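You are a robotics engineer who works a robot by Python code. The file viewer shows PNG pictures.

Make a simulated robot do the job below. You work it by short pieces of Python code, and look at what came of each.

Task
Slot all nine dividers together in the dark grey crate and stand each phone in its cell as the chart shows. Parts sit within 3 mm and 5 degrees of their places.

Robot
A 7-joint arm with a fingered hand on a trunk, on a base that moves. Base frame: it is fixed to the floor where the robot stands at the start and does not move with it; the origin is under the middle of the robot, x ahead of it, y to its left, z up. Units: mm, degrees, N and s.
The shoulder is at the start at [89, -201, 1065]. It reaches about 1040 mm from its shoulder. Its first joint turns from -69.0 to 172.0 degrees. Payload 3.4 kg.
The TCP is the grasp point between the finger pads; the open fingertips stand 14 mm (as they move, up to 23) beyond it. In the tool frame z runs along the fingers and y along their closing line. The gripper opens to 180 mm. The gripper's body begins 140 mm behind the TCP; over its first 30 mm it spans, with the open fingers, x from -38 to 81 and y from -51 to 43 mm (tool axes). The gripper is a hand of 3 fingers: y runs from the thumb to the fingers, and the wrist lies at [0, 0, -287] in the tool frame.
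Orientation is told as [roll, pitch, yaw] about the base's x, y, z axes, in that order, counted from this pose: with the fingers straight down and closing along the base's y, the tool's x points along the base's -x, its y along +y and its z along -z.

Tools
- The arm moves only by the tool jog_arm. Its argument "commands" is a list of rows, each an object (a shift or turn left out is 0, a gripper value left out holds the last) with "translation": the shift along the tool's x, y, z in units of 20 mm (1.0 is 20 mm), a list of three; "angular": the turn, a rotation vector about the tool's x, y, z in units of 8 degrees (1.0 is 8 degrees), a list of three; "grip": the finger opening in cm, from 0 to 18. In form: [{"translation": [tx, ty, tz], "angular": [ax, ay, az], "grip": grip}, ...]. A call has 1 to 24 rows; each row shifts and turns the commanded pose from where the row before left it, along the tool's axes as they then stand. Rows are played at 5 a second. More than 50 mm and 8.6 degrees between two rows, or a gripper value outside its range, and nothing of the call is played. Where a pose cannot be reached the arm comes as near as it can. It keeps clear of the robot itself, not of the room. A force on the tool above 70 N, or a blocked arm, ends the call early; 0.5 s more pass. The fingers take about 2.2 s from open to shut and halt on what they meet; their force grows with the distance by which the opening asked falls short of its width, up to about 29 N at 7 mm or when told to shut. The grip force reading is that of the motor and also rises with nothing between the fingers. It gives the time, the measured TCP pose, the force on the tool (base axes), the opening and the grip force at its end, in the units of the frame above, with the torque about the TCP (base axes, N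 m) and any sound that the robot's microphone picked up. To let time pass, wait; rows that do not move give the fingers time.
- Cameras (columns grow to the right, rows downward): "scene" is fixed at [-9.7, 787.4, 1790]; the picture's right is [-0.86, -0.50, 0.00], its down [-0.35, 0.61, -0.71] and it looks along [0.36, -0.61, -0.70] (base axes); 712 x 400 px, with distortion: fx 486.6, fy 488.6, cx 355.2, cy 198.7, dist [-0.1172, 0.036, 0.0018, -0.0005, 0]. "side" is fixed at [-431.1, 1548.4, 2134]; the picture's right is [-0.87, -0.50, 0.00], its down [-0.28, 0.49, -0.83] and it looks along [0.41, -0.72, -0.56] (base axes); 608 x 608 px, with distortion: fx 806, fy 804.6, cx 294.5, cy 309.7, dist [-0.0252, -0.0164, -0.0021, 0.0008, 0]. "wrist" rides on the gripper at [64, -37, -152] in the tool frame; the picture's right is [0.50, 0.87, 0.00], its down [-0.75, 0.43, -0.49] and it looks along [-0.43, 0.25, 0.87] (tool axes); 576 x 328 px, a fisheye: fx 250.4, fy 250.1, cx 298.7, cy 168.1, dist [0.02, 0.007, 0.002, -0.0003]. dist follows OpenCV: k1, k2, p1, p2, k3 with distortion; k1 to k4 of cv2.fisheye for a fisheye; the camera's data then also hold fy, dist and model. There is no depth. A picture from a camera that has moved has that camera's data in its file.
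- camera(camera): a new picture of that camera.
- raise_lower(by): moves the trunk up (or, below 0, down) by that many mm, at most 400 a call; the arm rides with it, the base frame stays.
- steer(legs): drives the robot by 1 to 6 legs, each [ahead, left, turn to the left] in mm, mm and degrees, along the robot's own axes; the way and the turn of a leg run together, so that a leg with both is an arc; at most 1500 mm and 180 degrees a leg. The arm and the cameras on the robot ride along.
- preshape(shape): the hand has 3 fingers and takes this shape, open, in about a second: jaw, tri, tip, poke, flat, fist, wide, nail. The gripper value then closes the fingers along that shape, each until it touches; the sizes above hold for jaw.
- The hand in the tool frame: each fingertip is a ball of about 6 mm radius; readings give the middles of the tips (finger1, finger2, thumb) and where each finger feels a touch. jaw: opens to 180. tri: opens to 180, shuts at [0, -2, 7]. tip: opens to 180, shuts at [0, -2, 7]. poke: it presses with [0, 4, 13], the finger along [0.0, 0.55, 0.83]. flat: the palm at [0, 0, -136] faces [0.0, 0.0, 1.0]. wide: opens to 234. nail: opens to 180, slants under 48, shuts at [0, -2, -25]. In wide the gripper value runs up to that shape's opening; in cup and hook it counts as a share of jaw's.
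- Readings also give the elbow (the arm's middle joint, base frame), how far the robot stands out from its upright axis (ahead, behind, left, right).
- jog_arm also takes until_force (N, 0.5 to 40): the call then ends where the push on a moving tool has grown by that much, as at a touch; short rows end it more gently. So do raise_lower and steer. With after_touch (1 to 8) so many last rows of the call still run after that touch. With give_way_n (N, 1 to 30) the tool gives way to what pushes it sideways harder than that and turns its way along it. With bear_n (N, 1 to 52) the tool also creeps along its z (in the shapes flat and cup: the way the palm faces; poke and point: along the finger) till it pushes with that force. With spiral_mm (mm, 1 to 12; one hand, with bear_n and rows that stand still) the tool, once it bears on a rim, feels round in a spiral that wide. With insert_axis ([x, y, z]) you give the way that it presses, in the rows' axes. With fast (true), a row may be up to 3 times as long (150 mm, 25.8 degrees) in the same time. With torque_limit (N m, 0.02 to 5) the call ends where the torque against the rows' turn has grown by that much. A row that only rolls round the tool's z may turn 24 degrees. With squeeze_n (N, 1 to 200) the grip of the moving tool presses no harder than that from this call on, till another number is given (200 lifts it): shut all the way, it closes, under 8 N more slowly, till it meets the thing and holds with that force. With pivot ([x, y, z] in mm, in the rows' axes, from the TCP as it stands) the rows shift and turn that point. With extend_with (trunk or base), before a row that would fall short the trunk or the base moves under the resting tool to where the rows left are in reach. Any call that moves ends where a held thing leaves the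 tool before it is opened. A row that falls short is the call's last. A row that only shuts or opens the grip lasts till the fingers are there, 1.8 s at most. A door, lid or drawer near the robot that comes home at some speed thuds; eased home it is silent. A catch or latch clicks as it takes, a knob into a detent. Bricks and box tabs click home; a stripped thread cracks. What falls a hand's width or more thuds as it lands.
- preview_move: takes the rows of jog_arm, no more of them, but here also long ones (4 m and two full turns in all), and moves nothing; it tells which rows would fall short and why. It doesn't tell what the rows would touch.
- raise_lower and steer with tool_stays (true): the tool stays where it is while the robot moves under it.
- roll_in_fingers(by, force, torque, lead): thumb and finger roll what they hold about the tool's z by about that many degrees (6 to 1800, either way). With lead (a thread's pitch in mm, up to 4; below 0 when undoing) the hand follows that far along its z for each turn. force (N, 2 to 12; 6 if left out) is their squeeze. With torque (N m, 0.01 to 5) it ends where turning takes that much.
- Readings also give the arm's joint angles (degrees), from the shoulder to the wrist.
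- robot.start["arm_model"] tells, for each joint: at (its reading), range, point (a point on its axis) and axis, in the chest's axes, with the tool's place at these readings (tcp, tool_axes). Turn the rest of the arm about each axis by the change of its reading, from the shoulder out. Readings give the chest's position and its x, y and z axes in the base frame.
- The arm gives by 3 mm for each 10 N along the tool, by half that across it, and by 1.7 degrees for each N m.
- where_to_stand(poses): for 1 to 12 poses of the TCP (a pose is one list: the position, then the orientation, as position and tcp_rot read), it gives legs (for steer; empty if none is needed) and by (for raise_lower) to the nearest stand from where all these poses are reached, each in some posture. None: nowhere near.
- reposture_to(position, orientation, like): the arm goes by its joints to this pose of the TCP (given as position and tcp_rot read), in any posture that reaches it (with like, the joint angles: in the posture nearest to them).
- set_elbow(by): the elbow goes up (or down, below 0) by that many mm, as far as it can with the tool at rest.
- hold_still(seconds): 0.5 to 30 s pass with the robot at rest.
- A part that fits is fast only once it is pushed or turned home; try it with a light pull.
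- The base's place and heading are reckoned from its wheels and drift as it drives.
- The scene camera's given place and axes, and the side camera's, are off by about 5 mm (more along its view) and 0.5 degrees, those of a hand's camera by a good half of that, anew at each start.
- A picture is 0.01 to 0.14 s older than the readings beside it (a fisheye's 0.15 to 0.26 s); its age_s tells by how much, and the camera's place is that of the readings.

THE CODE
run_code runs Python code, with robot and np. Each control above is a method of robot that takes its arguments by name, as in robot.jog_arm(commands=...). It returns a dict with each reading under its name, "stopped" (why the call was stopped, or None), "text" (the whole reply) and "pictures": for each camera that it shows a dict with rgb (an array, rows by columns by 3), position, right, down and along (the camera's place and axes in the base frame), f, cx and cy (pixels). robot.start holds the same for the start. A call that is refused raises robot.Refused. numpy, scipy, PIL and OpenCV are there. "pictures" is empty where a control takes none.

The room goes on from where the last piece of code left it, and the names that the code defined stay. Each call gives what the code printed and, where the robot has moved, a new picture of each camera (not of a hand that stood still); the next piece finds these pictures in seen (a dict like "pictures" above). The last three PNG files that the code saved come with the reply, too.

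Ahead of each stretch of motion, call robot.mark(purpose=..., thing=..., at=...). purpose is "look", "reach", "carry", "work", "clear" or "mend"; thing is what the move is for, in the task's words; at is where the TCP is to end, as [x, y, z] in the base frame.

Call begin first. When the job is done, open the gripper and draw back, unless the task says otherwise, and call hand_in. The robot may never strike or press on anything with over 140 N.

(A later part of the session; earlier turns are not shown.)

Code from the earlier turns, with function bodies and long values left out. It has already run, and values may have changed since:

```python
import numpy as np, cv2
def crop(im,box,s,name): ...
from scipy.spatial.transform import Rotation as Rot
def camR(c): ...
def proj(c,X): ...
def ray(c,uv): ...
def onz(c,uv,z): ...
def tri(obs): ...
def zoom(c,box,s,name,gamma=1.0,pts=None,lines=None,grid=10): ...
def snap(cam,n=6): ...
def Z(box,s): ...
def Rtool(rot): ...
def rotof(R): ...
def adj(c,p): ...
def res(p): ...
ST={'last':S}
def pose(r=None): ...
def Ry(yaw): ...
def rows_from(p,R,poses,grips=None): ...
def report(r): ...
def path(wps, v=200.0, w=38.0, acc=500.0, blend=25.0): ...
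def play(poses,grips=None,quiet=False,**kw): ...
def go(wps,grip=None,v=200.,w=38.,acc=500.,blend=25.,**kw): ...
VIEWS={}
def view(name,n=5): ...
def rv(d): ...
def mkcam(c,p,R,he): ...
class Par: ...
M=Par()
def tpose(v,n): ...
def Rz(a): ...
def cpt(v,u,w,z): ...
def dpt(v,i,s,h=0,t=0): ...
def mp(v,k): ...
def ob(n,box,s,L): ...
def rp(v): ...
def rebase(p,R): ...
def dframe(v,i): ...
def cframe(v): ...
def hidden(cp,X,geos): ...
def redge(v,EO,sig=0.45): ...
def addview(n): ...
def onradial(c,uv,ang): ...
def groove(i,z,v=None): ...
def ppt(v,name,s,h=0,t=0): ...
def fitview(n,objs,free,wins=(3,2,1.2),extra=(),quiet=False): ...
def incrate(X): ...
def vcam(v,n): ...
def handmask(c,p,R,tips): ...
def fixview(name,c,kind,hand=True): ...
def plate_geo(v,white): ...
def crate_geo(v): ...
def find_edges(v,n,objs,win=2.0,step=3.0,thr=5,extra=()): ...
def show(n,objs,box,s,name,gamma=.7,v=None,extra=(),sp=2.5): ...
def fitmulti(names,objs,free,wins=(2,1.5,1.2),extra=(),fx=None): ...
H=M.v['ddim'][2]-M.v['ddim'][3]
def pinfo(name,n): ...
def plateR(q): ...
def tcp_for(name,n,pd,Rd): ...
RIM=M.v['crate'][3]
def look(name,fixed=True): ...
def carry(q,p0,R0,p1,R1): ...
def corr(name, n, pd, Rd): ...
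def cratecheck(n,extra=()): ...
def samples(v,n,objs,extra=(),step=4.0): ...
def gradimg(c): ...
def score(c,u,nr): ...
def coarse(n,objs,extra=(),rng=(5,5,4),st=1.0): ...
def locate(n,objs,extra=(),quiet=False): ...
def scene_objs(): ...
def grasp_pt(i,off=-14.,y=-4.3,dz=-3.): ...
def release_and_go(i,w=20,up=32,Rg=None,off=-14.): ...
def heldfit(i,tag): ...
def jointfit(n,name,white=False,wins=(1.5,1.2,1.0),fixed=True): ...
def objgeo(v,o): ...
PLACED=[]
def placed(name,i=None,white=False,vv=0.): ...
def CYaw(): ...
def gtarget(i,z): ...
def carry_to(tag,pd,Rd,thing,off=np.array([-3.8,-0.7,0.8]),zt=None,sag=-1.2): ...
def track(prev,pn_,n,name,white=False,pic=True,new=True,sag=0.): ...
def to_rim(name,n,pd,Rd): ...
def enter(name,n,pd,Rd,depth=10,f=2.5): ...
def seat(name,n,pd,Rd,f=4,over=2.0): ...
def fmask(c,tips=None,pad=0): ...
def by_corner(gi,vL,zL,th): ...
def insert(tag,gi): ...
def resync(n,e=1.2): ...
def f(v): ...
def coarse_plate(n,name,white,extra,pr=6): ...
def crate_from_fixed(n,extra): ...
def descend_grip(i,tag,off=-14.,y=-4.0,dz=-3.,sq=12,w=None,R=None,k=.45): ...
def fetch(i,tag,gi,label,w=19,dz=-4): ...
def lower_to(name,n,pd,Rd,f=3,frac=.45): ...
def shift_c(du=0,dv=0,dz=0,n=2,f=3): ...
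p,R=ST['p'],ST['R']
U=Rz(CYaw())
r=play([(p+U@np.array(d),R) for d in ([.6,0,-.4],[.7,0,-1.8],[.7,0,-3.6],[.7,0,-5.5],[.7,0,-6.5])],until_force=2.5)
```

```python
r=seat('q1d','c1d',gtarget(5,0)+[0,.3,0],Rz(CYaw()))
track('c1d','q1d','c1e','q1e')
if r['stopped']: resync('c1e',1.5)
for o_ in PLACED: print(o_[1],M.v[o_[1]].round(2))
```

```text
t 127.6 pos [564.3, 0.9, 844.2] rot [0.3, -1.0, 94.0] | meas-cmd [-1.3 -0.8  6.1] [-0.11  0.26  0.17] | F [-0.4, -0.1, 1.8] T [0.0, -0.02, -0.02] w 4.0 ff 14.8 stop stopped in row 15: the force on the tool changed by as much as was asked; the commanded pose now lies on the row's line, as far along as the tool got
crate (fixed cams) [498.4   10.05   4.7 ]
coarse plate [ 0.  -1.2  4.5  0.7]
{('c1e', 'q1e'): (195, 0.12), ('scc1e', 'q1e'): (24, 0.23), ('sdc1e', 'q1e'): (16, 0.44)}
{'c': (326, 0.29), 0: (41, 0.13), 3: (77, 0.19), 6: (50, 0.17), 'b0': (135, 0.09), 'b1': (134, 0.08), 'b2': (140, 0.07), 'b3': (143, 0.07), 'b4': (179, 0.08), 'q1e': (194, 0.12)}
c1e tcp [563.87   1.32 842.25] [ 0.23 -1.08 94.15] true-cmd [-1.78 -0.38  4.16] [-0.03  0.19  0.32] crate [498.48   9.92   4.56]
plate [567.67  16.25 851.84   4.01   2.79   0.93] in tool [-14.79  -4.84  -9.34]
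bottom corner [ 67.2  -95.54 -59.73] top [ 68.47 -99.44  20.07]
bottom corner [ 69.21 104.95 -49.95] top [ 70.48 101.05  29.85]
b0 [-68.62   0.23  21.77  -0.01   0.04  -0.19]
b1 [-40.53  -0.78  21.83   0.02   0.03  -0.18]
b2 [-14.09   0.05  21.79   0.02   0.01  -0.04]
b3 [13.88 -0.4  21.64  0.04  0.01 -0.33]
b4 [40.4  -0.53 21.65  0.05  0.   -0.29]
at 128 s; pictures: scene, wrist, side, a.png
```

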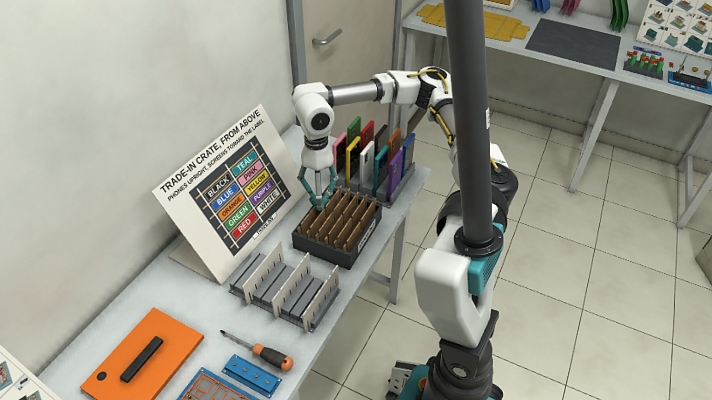

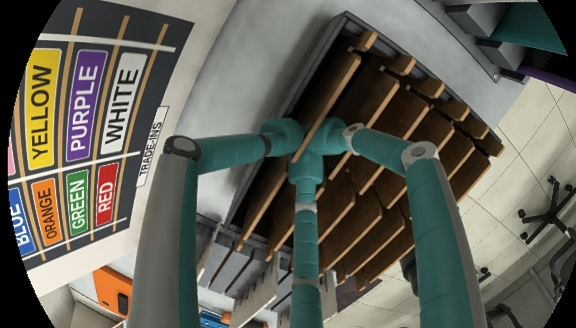

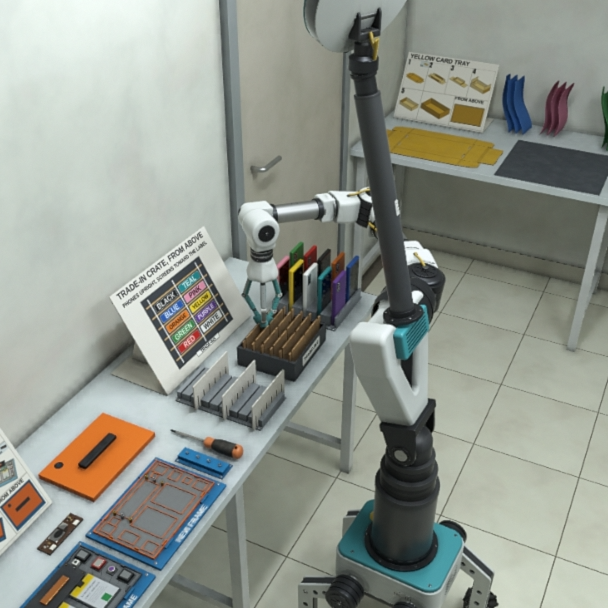

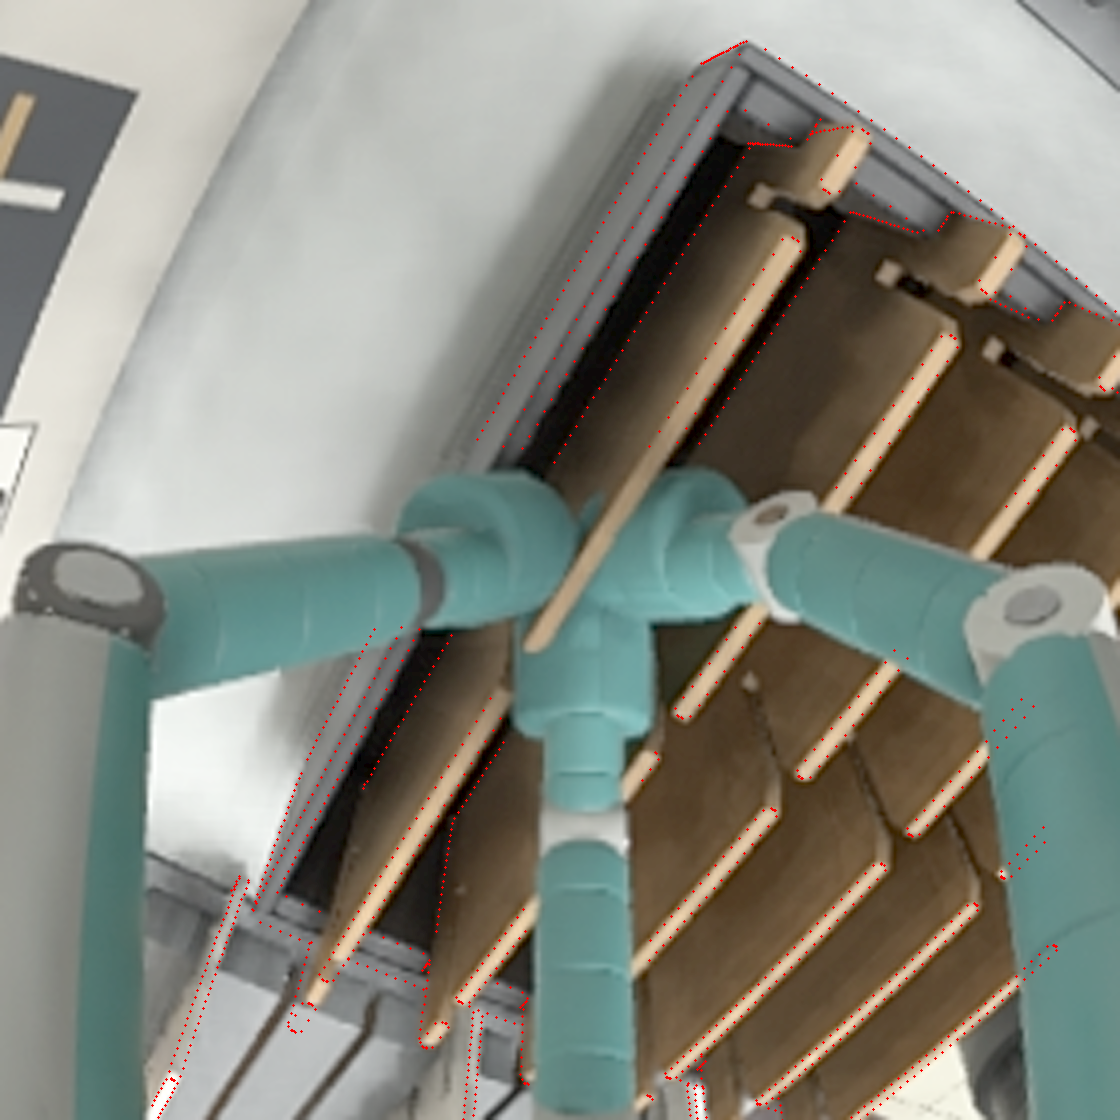

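```python
placed('b5',5)
def coarse_plate(n,name,white,extra,pr=4.5):
    q=M.v[name].copy(); p,R=tpose(M.v,n); piv=p+R@np.array([0,-3.5,7]); Rq=plateR(q); pl=(piv-q[:3])@Rq
    def mk(dx,dy,dp,dl):
        k=q.copy(); k[3]+=dy; k[4]+=dp; k[5]+=dl; k[:3]=piv+Rq[:,0]*dx-plateR(k)@pl; return k
    dat=[]
    for nn,wt in((n,1),('sc'+n,.5)):
        X,nr,cam=samples(M.v,nn,[('p',name,white)],extra,step=3); dat.append((VIEWS[nn],(X-q[:3])@Rq,nr,cam,wt))
    sc=lambda k:sum(wt*score(c,proj(cam,Xl@plateR(k).T+k[:3]),nr) for c,Xl,nr,cam,wt in dat)
    best=[(sc(mk(*a))-.012*abs(a[2]),a) for a in [(dx,dy,dp,dl) for dx in(-1.4,-.7,0,.7,1.4) for dy in np.arange(-1.6,1.61,.4) for dp in np.arange(-pr,pr+.1,.75) for dl in np.arange(-2.1,2.11,.7)]]
    best.sort(key=lambda x:-x[0]); print('coarse plate',np.round(best[0][1],2)); M.v[name]=mk(*best[0][1]); M.pr[name]=(M.v[name].copy(),M.pr[name][1])
OFF=np.array([-2.2,0.3,2.0])
r=release_and_go(6,w=20,off=0.)
look('a6'); crate_from_fixed('a6',scene_objs()[1:]); locate('a6',scene_objs()); jointfit('a6',None)
for o_ in PLACED: print(o_[1],M.v[o_[1]].round(2))
show('a6',scene_objs(),(150,0,560,300),3.3,'a.png',.6)
zoom(VIEWS['sca6'],(220,175,395,345),7,'b.png',0.7)
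```

```text
t 132.6 pos [568.6, 250.5, 873.9] rot [0.2, -0.1, 92.9] | meas-cmd [ 0.5 -1.5  2.9] [ 0.09  0.2  -0.1 ] | F [0.3, -0.7, 0.2] T [-0.03, -0.02, 0.01] w 19.4 ff 0.1 stop None
crate (fixed cams) [498.71  10.02   4.7 ]
edges {"('crate',)": 178, "('d', 0)": 111, "('d', 3)": 134, "('d', 6)": 139, "('in', 'b0', False)": 69, "('in', 'b1', False)": 72, "('in', 'b2', False)": 71, "('in', 'b3', False)": 46, "('in', 'b4', False)": 24} rms 0.26 med 0.13
a6 tcp [568.69 251.27 874.28] [ 0.19 -0.01 93.03] true-cmd [ 0.63 -0.73  3.28] [0.   0.19 0.03] true-meas [0.09 0.77 0.38]
{'c': (179, 0.18), 0: (110, 0.12), 3: (134, 0.09), 6: (139, 0.15), 'b0': (69, 0.07), 'b1': (73, 0.06), 'b2': (69, 0.05), 'b3': (41, 0.04), 'b4': (21, 0.12)}
a6 tcp [568.67 251.34 874.22] [ 0.22 -0.01 93.  ] true-cmd [ 0.62 -0.66  3.22] [-0.    0.22  0.  ] crate [498.56  10.2    4.72]
b0 [-68.65   0.26  21.7    0.01   0.05  -0.02]
b1 [-40.76  -0.76  21.63  -0.02  -0.    -0.08]
b2 [-14.18  -0.33  21.68   0.01   0.01  -0.02]
b3 [13.75 -0.97 21.5   0.03  0.02 -0.07]
b4 [40.48 -0.92 21.44  0.08  0.04 -0.04]
b5 [67.97  0.12 20.9  -0.01  0.   -0.02]
at 133 s; pictures: scene, wrist, side, a.png, b.png
```

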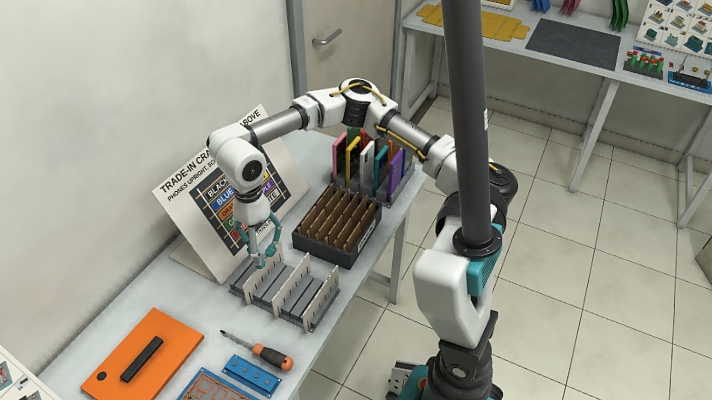

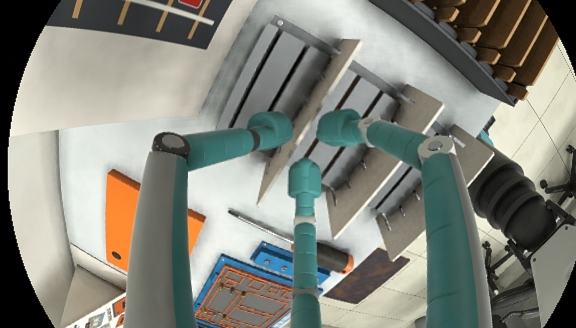

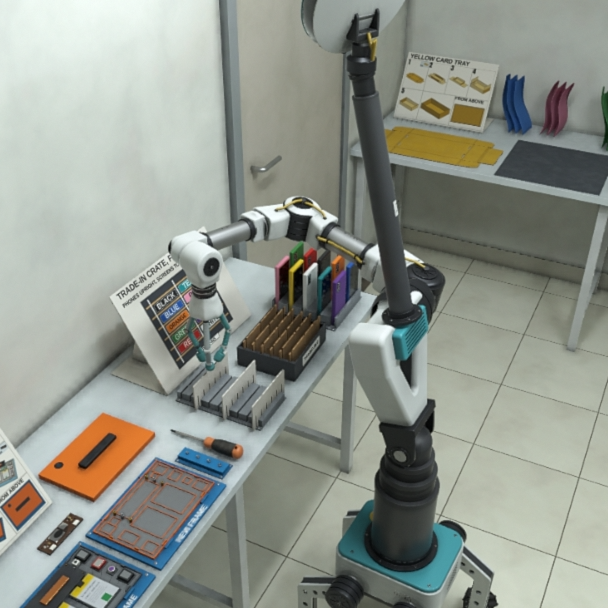

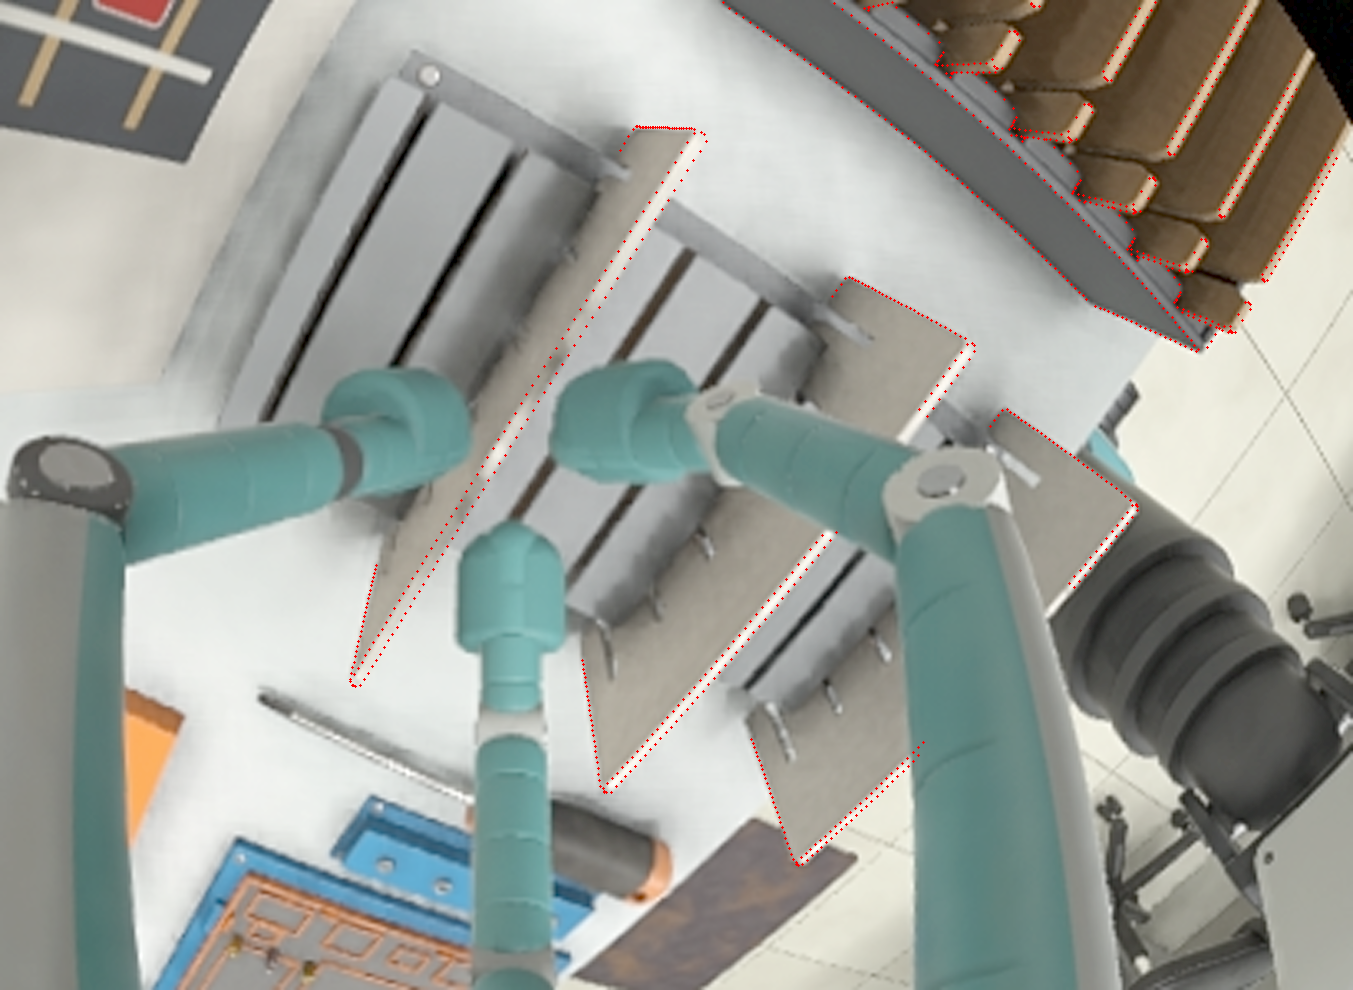

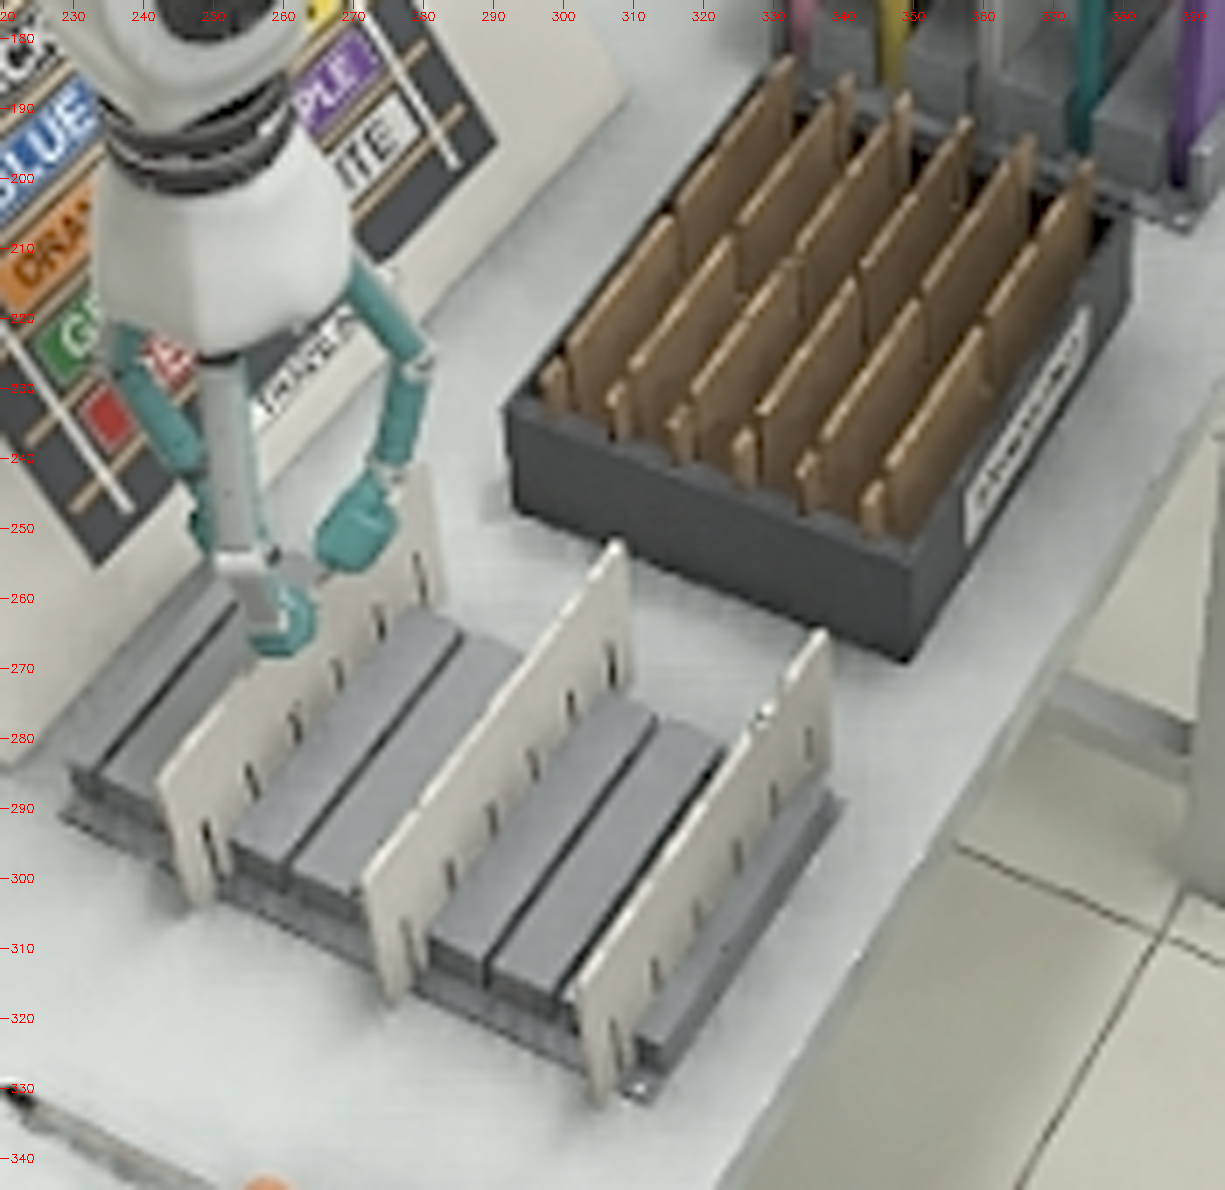

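```python
r=descend_grip(6,'6',off=0.,dz=-2.0,sq=14,k=.8)
if not r['stopped']:
    heldfit(6,'6')
    TOP=RIM+21.7; LW=M.v['ddim'][1]/2
    def wtarget(vv,zb,du=0.):
        oc,Rc=cframe(M.v); return oc+Rc@np.array([du,vv,21.7+zb+H]),Rc@Rz(90)
    def carry_white(tag,vv,thing,off=np.array([-1.5,-1.0,2.0])):
        n='h'+tag; q=M.v['q'+tag].copy(); p0,R0_=tpose(M.v,n)
        t=(q[:3]-p0)@R0_; t[1]=-3.9; q[:3]=p0+R0_@t; q[4]=0; q[5]=0.2; M.add('tmp',q,1)
        pn,Rn=tcp_for('tmp',n,*wtarget(vv,14))
        Rc=Rn@R0_.T@ST['R']; pn=pn-off; p=ST['p']; z=pn[2]+10
        robot.mark(purpose='carry',thing=thing,at=pn.round(1).tolist())
        ps=path([([p[0],p[1],z],ST['R']),([pn[0],pn[1],z],Rc),(pn,Rc)],v=150,w=38,acc=220,blend=14)
        r=play(ps+[ps[-1]]); print(r['fingertips'],r.get('touch')); return r
    r=carry_white('6',-0.4,'white divider 1')
    track('h6','q6','c6a','q6a',white=True)
```

```text
t 134.4 pos [564.7, 253.8, 846.0] rot [0.2, -0.1, 92.9] | meas-cmd [-1.   0.8  3. ] [ 0.09  0.2  -0.1 ] | F [0.6, 0.7, 0.6] T [0.0, -0.02, 0.01] w 19.4 ff 0.1 stop None
edges {"('crate',)": 169, "('d', 0)": 118, "('d', 3)": 145, "('d', 6)": 151, "('in', 'b0', False)": 44, "('in', 'b1', False)": 49, "('in', 'b2', False)": 54, "('in', 'b3', False)": 44, "('in', 'b4', False)": 21} rms 0.24 med 0.12
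g6 tcp [564.1  253.36 846.01] [ 0.15 -0.07 93.01] true-cmd [-1.56  0.38  3.04] [0.06 0.15 0.01] true-meas [-0.6  -0.44  0.01]
shift [2.55 0.   0.  ]
t 136.3 pos [567.3, 253.0, 845.0] rot [0.2, -0.1, 92.9] | meas-cmd [-0.9  0.   2. ] [ 0.09  0.2  -0.1 ] | F [-0.5, -0.4, 0.4] T [-0.04, -0.01, -0.01] w 5.1 ff 13.7 stop None
[[5.4, 2.8, 6.5], [-3.8, 3.0, 6.3], [0.4, -7.3, 5.7]] [None, [-0.6, 1.7, 5.8], [-0.6, -4.0, 6.2]]
edges {"('crate',)": 172, "('d', 0)": 107, "('d', 3)": 137, "('in', 'b0', False)": 44, "('in', 'b1', False)": 47, "('in', 'b2', False)": 54, "('in', 'b3', False)": 47, "('in', 'b4', False)": 24} rms 0.26 med 0.11
h6 tcp [566.84 253.8  844.65] [ 0.1  -0.09 93.05] true-cmd [-1.38  0.83  1.68] [0.08 0.1  0.05] true-meas [-0.46  0.8  -0.35]
edges {"('p', 'q6', True)": 113} rms 0.23 med 0.15
plate [570.99 252.64 846.85   3.25   0.05   0.65] in tool [ 1.37 -4.07 -2.21]
t 140.8 pos [497.4, 5.6, 942.2] rot [0.0, -0.3, -175.5] | meas-cmd [-1.6 -1.2  3.9] [-0.22  0.28  0.03] | F [0.8, -0.4, -1.3] T [0.0, 0.02, 0.0] w 4.8 ff 13.7 stop None
[[5.4, 2.8, 6.5], [-3.8, 3.0, 6.3], [0.4, -7.3, 5.7]] [None, None, [-0.5, -3.8, 5.8]]
crate (fixed cams) [498.68  10.04   4.69]
coarse plate [-0.7   0.8   0.75 -0.  ]
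{('c6a', 'q6a'): (162, 0.13), ('scc6a', 'q6a'): (81, 0.26), ('sdc6a', 'q6a'): (86, 0.33)}
{'c': (286, 0.14), 0: (144, 0.12), 3: (92, 0.07), 'b0': (46, 0.19), 'b1': (93, 0.11), 'b2': (123, 0.1), 'b3': (168, 0.08), 'b4': (227, 0.08), 'b5': (192, 0.07), 'q6a': (161, 0.12)}
c6a tcp [497.76   1.58 942.41] [  -0.04   -0.22 -175.48] true-cmd [-1.28 -5.22  4.14] [-0.18  0.2   0.05] crate [498.67  10.17   4.67]
plate [499.39   5.63 944.93  95.35   0.71   0.67] in tool [ 1.94 -3.91 -2.53]
bottom corner [82.09 -4.56 37.14] top [ 83.06  -3.61 117.03]
bottom corner [-83.34  -6.51  39.17] top [-82.37  -5.56 119.07]
at 141 s; pictures: scene, wrist, side, a.png
```

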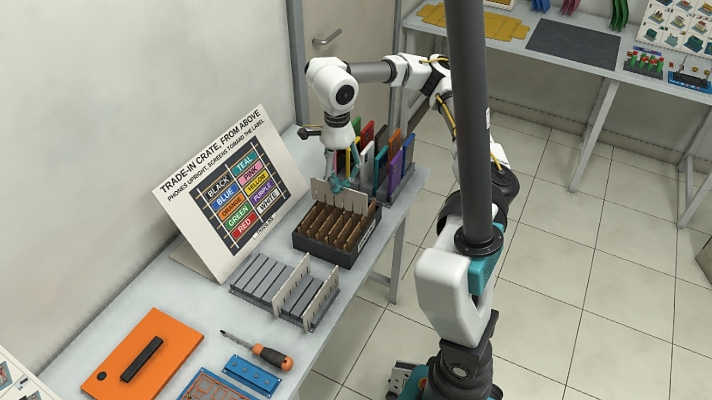

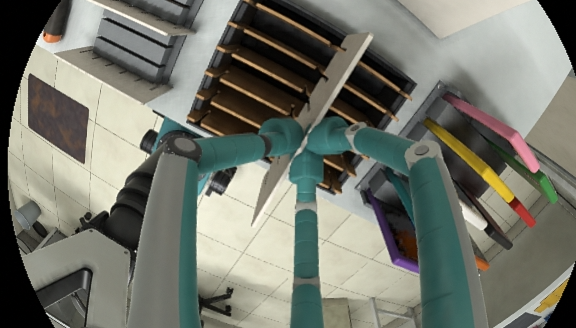

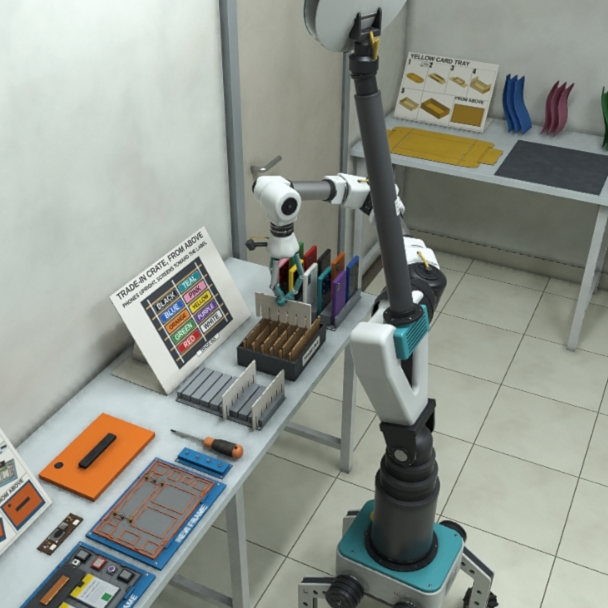

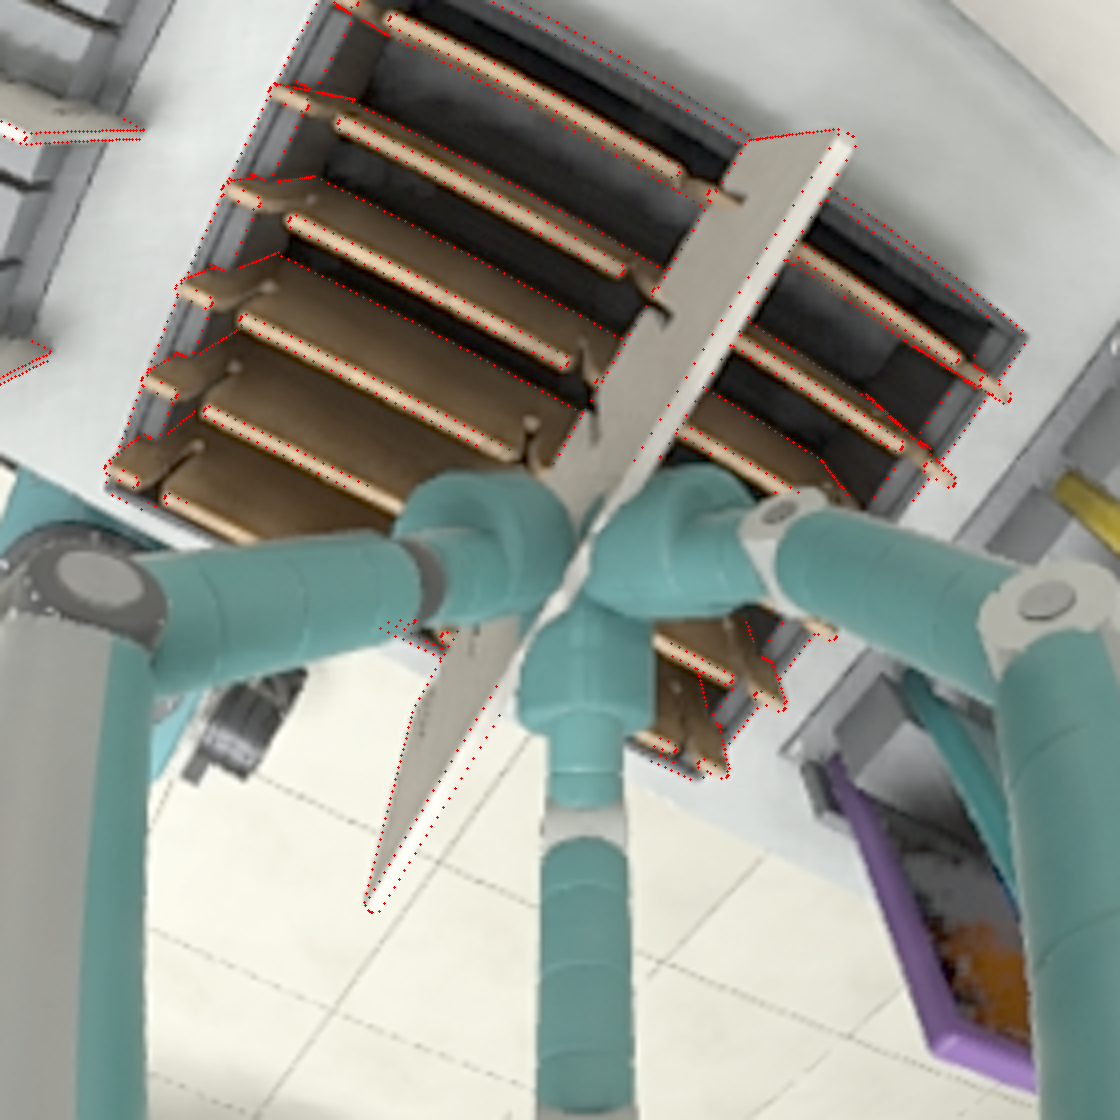

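```python
print([round(M.v[f'b{i}'][1],2) for i in range(6)])
VB=np.mean([M.v[f'b{i}'][1] for i in range(6)])
r=lower_to('q6a','c6a',*wtarget(VB,1.5))
track('c6a','q6a','c6b','q6b',white=True)
```

```text
[np.float64(0.27), np.float64(-0.85), np.float64(-0.02), np.float64(-0.74), np.float64(-0.84), np.float64(0.2)]
t 142.4 pos [497.4, 10.2, 927.0] rot [-0.8, 0.6, -176.4] | meas-cmd [-0.9 -0.9  3.7] [-0.09  0.09 -0.19] | F [0.1, 0.4, -0.2] T [0.0, -0.02, 0.01] w 4.8 ff 13.8 stop None
crate (fixed cams) [498.65  10.08   4.72]
coarse plate [ 0. -0.  0. -0.]
{('c6b', 'q6b'): (161, 0.12), ('scc6b', 'q6b'): (75, 0.24), ('sdc6b', 'q6b'): (76, 0.34)}
{'c': (293, 0.14), 0: (142, 0.12), 3: (108, 0.06), 'b0': (57, 0.15), 'b1': (84, 0.1), 'b2': (133, 0.1), 'b3': (153, 0.09), 'b4': (233, 0.07), 'b5': (222, 0.07), 'q6b': (160, 0.11)}
c6b tcp [497.5    6.95 927.36] [  -0.88    0.47 -176.27] true-cmd [-0.82 -4.12  4.1 ] [-0.02  0.22 -0.05] crate [498.59  10.22   4.66]
plate [499.08  11.   930.24  94.58  -0.    -0.1 ] in tool [ 1.87 -3.99 -2.8 ]
bottom corner [83.28  0.76 23.45] top [ 83.28   0.62 103.35]
bottom corner [-82.17   1.    23.45] top [-82.17   0.86 103.35]
at 142 s; pictures: scene, wrist, side, a.png
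```

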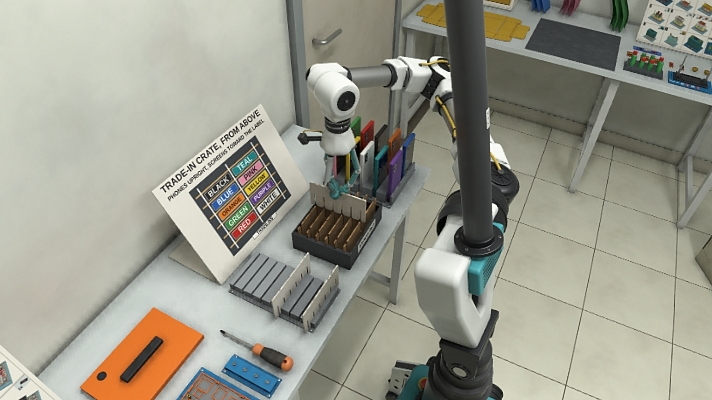

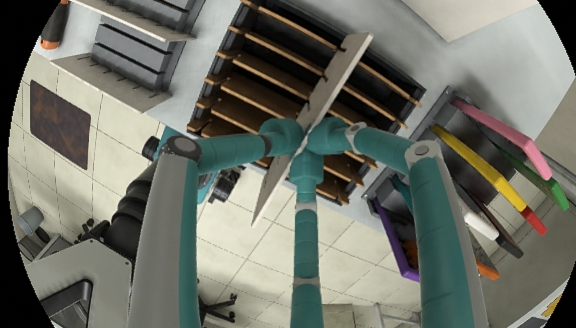

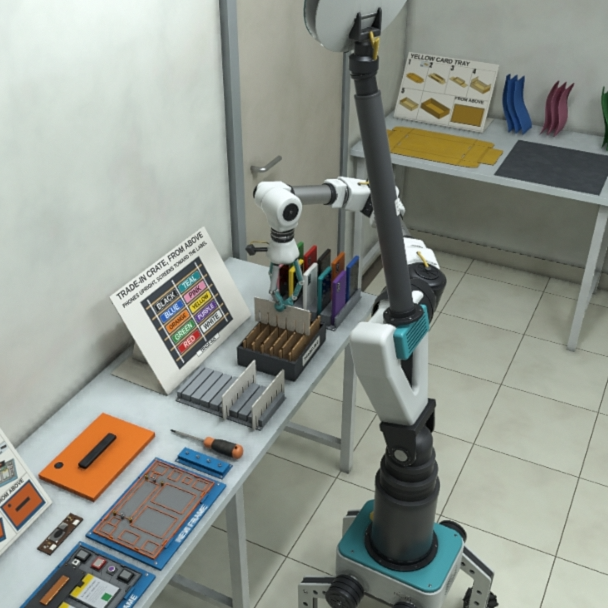

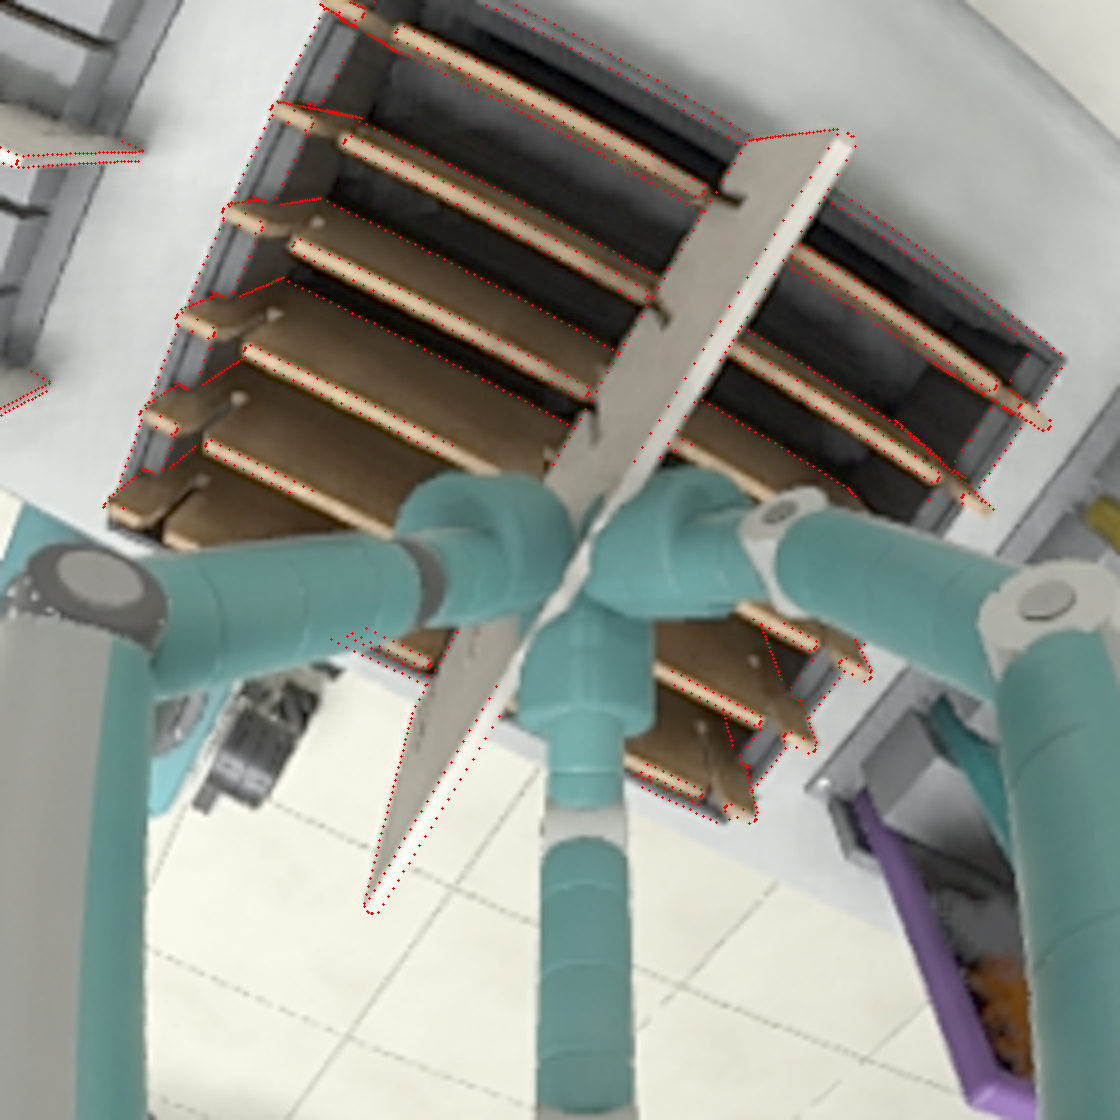

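```python
r=lower_to('q6b','c6b',*wtarget(VB,-19.5),frac=.1)
track('c6b','q6b','c6c','q6c',white=True)
if r['stopped']: resync('c6c',3)
```

```text
t 144.2 pos [497.2, 9.2, 905.5] rot [-0.8, 0.6, -176.5] | meas-cmd [-0.7 -0.8  3.5] [ 0.01  0.1  -0.37] | F [-0.5, -0.2, -1.1] T [0.0, 0.0, 0.03] w 4.8 ff 14.3 stop None
crate (fixed cams) [498.63  10.03   4.66]
coarse plate [ 0. -0.  0. -0.]
{('c6c', 'q6c'): (153, 0.1), ('scc6c', 'q6c'): (63, 0.27), ('sdc6c', 'q6c'): (63, 0.49)}
{'c': (319, 0.16), 0: (147, 0.11), 3: (110, 0.07), 'b0': (74, 0.12), 'b1': (82, 0.11), 'b2': (150, 0.1), 'b3': (156, 0.08), 'b4': (248, 0.07), 'b5': (219, 0.06), 'q6c': (153, 0.1)}
c6c tcp [496.94   5.3  905.65] [  -0.84    0.42 -176.26] true-cmd [-0.91 -4.65  3.63] [ 0.04  0.28 -0.13] crate [498.65  10.13   4.65]
plate [498.38   9.4  908.83  94.63  -0.11  -0.09] in tool [ 1.73 -4.04 -3.11]
bottom corner [82.55 -0.61  2.2 ] top [82.4  -0.74 82.11]
bottom corner [-82.91  -0.55   1.89] top [-83.06  -0.68  81.79]
at 144 s; pictures: scene, wrist, side, a.png
```

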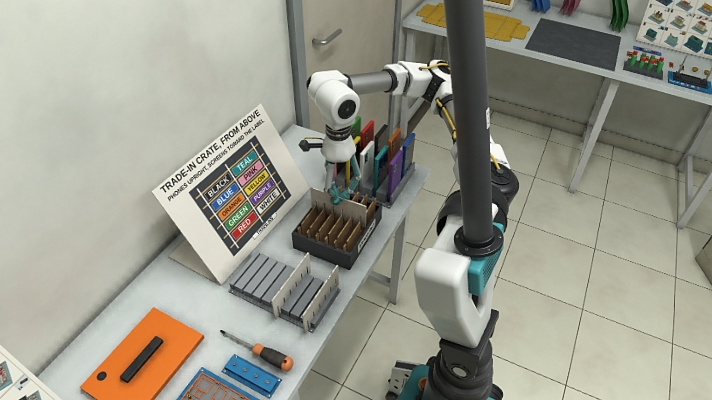

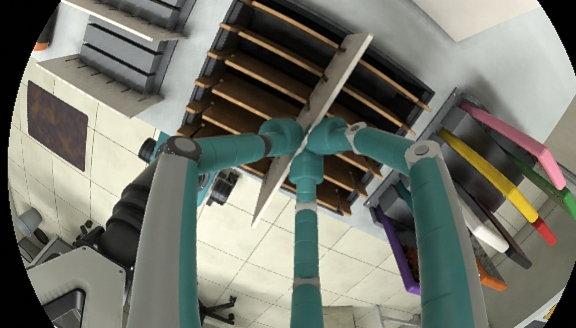

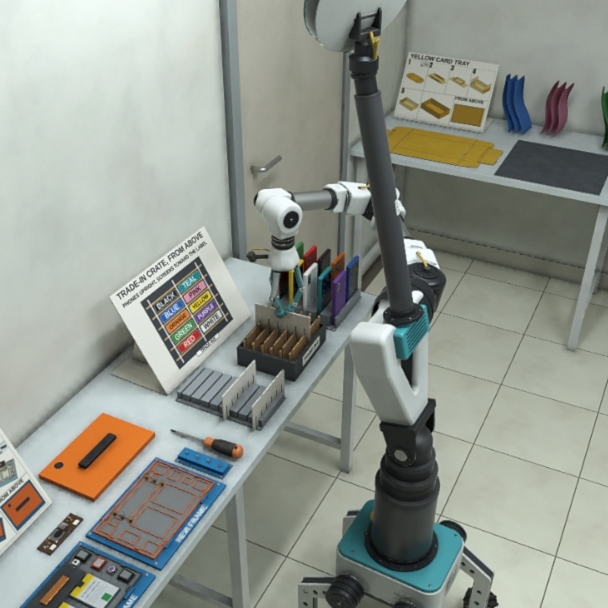

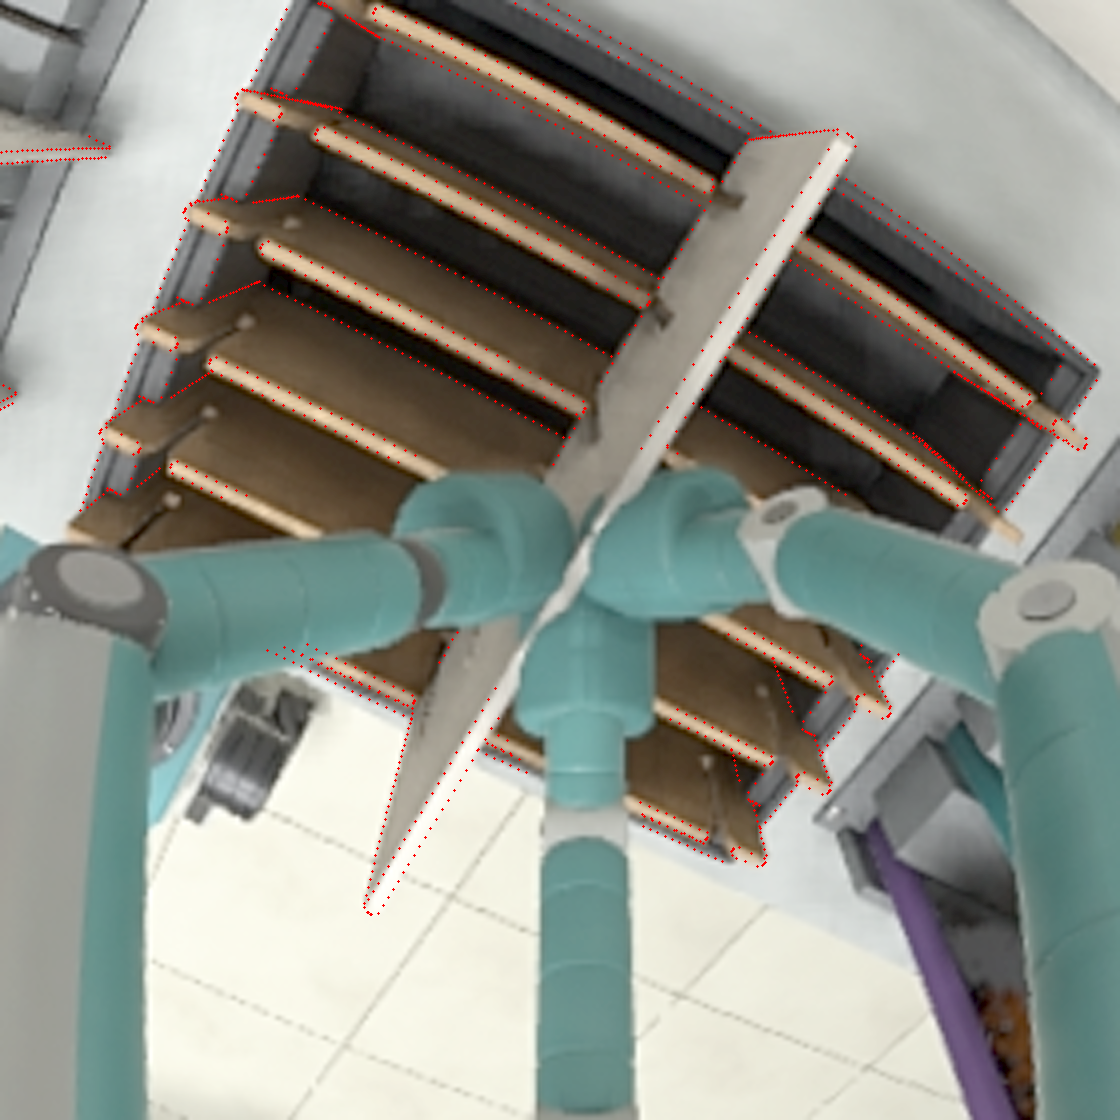

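```python
def slide_white(name,n,vv,rest=12.,f=4):
    pd,Rd=wtarget(vv,0); pd[2]=M.v[name][2]-2
    pn,Rn=corr(name,n,pd,Rd); dz=pd[2]-(TOP+rest)
    if np.degrees(Rot.from_matrix(Rn.T@ST['R']).magnitude())<.35: Rn=ST['R']
    robot.mark(purpose='carry',thing='white divider into the brown ones',at=(pn-[0,0,dz]).round(1).tolist())
    ps=path([(pn,Rn),(pn-[0,0,dz],Rn)],v=25,acc=50,blend=1)
    return play(ps,until_force=f)
r=slide_white('q6c','c6c',VB)
track('c6c','q6c','c6d','q6d',white=True)
if r['stopped']: resync('c6d',3)
```

```text
t 147.1 pos [496.8, 8.1, 857.4] rot [-0.8, 0.6, -176.4] | meas-cmd [-1.4 -2.3  3.6] [ 0.01  0.1  -0.27] | F [0.5, 0.3, -0.7] T [0.02, -0.04, -0.05] w 4.8 ff 13.5 stop None
crate (fixed cams) [498.6   10.04   4.66]
coarse plate [ 0. -0.  0. -0.]
{('c6d', 'q6d'): (119, 0.12), ('scc6d', 'q6d'): (38, 0.28), ('sdc6d', 'q6d'): (36, 0.44)}
{'c': (249, 0.15), 0: (115, 0.07), 3: (93, 0.11), 'b0': (138, 0.11), 'b1': (130, 0.1), 'b2': (174, 0.11), 'b3': (181, 0.13), 'b4': (268, 0.07), 'b5': (249, 0.04), 'q6d': (118, 0.11)}
c6d tcp [496.34   5.61 857.43] [  -0.85    0.56 -176.24] true-cmd [-1.81 -4.74  3.64] [ 0.06  0.14 -0.1 ] crate [498.67  10.08   4.66]
plate [498.     9.7  860.57  94.68  -0.48  -0.13] in tool [ 1.96 -4.01 -3.06]
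bottom corner [ 82.7   -0.12 -45.52] top [82.03 -0.3  34.39]
bottom corner [-82.75  -0.18 -46.91] top [-83.42  -0.36  32.99]
at 147 s; pictures: scene, wrist, side, a.png
```

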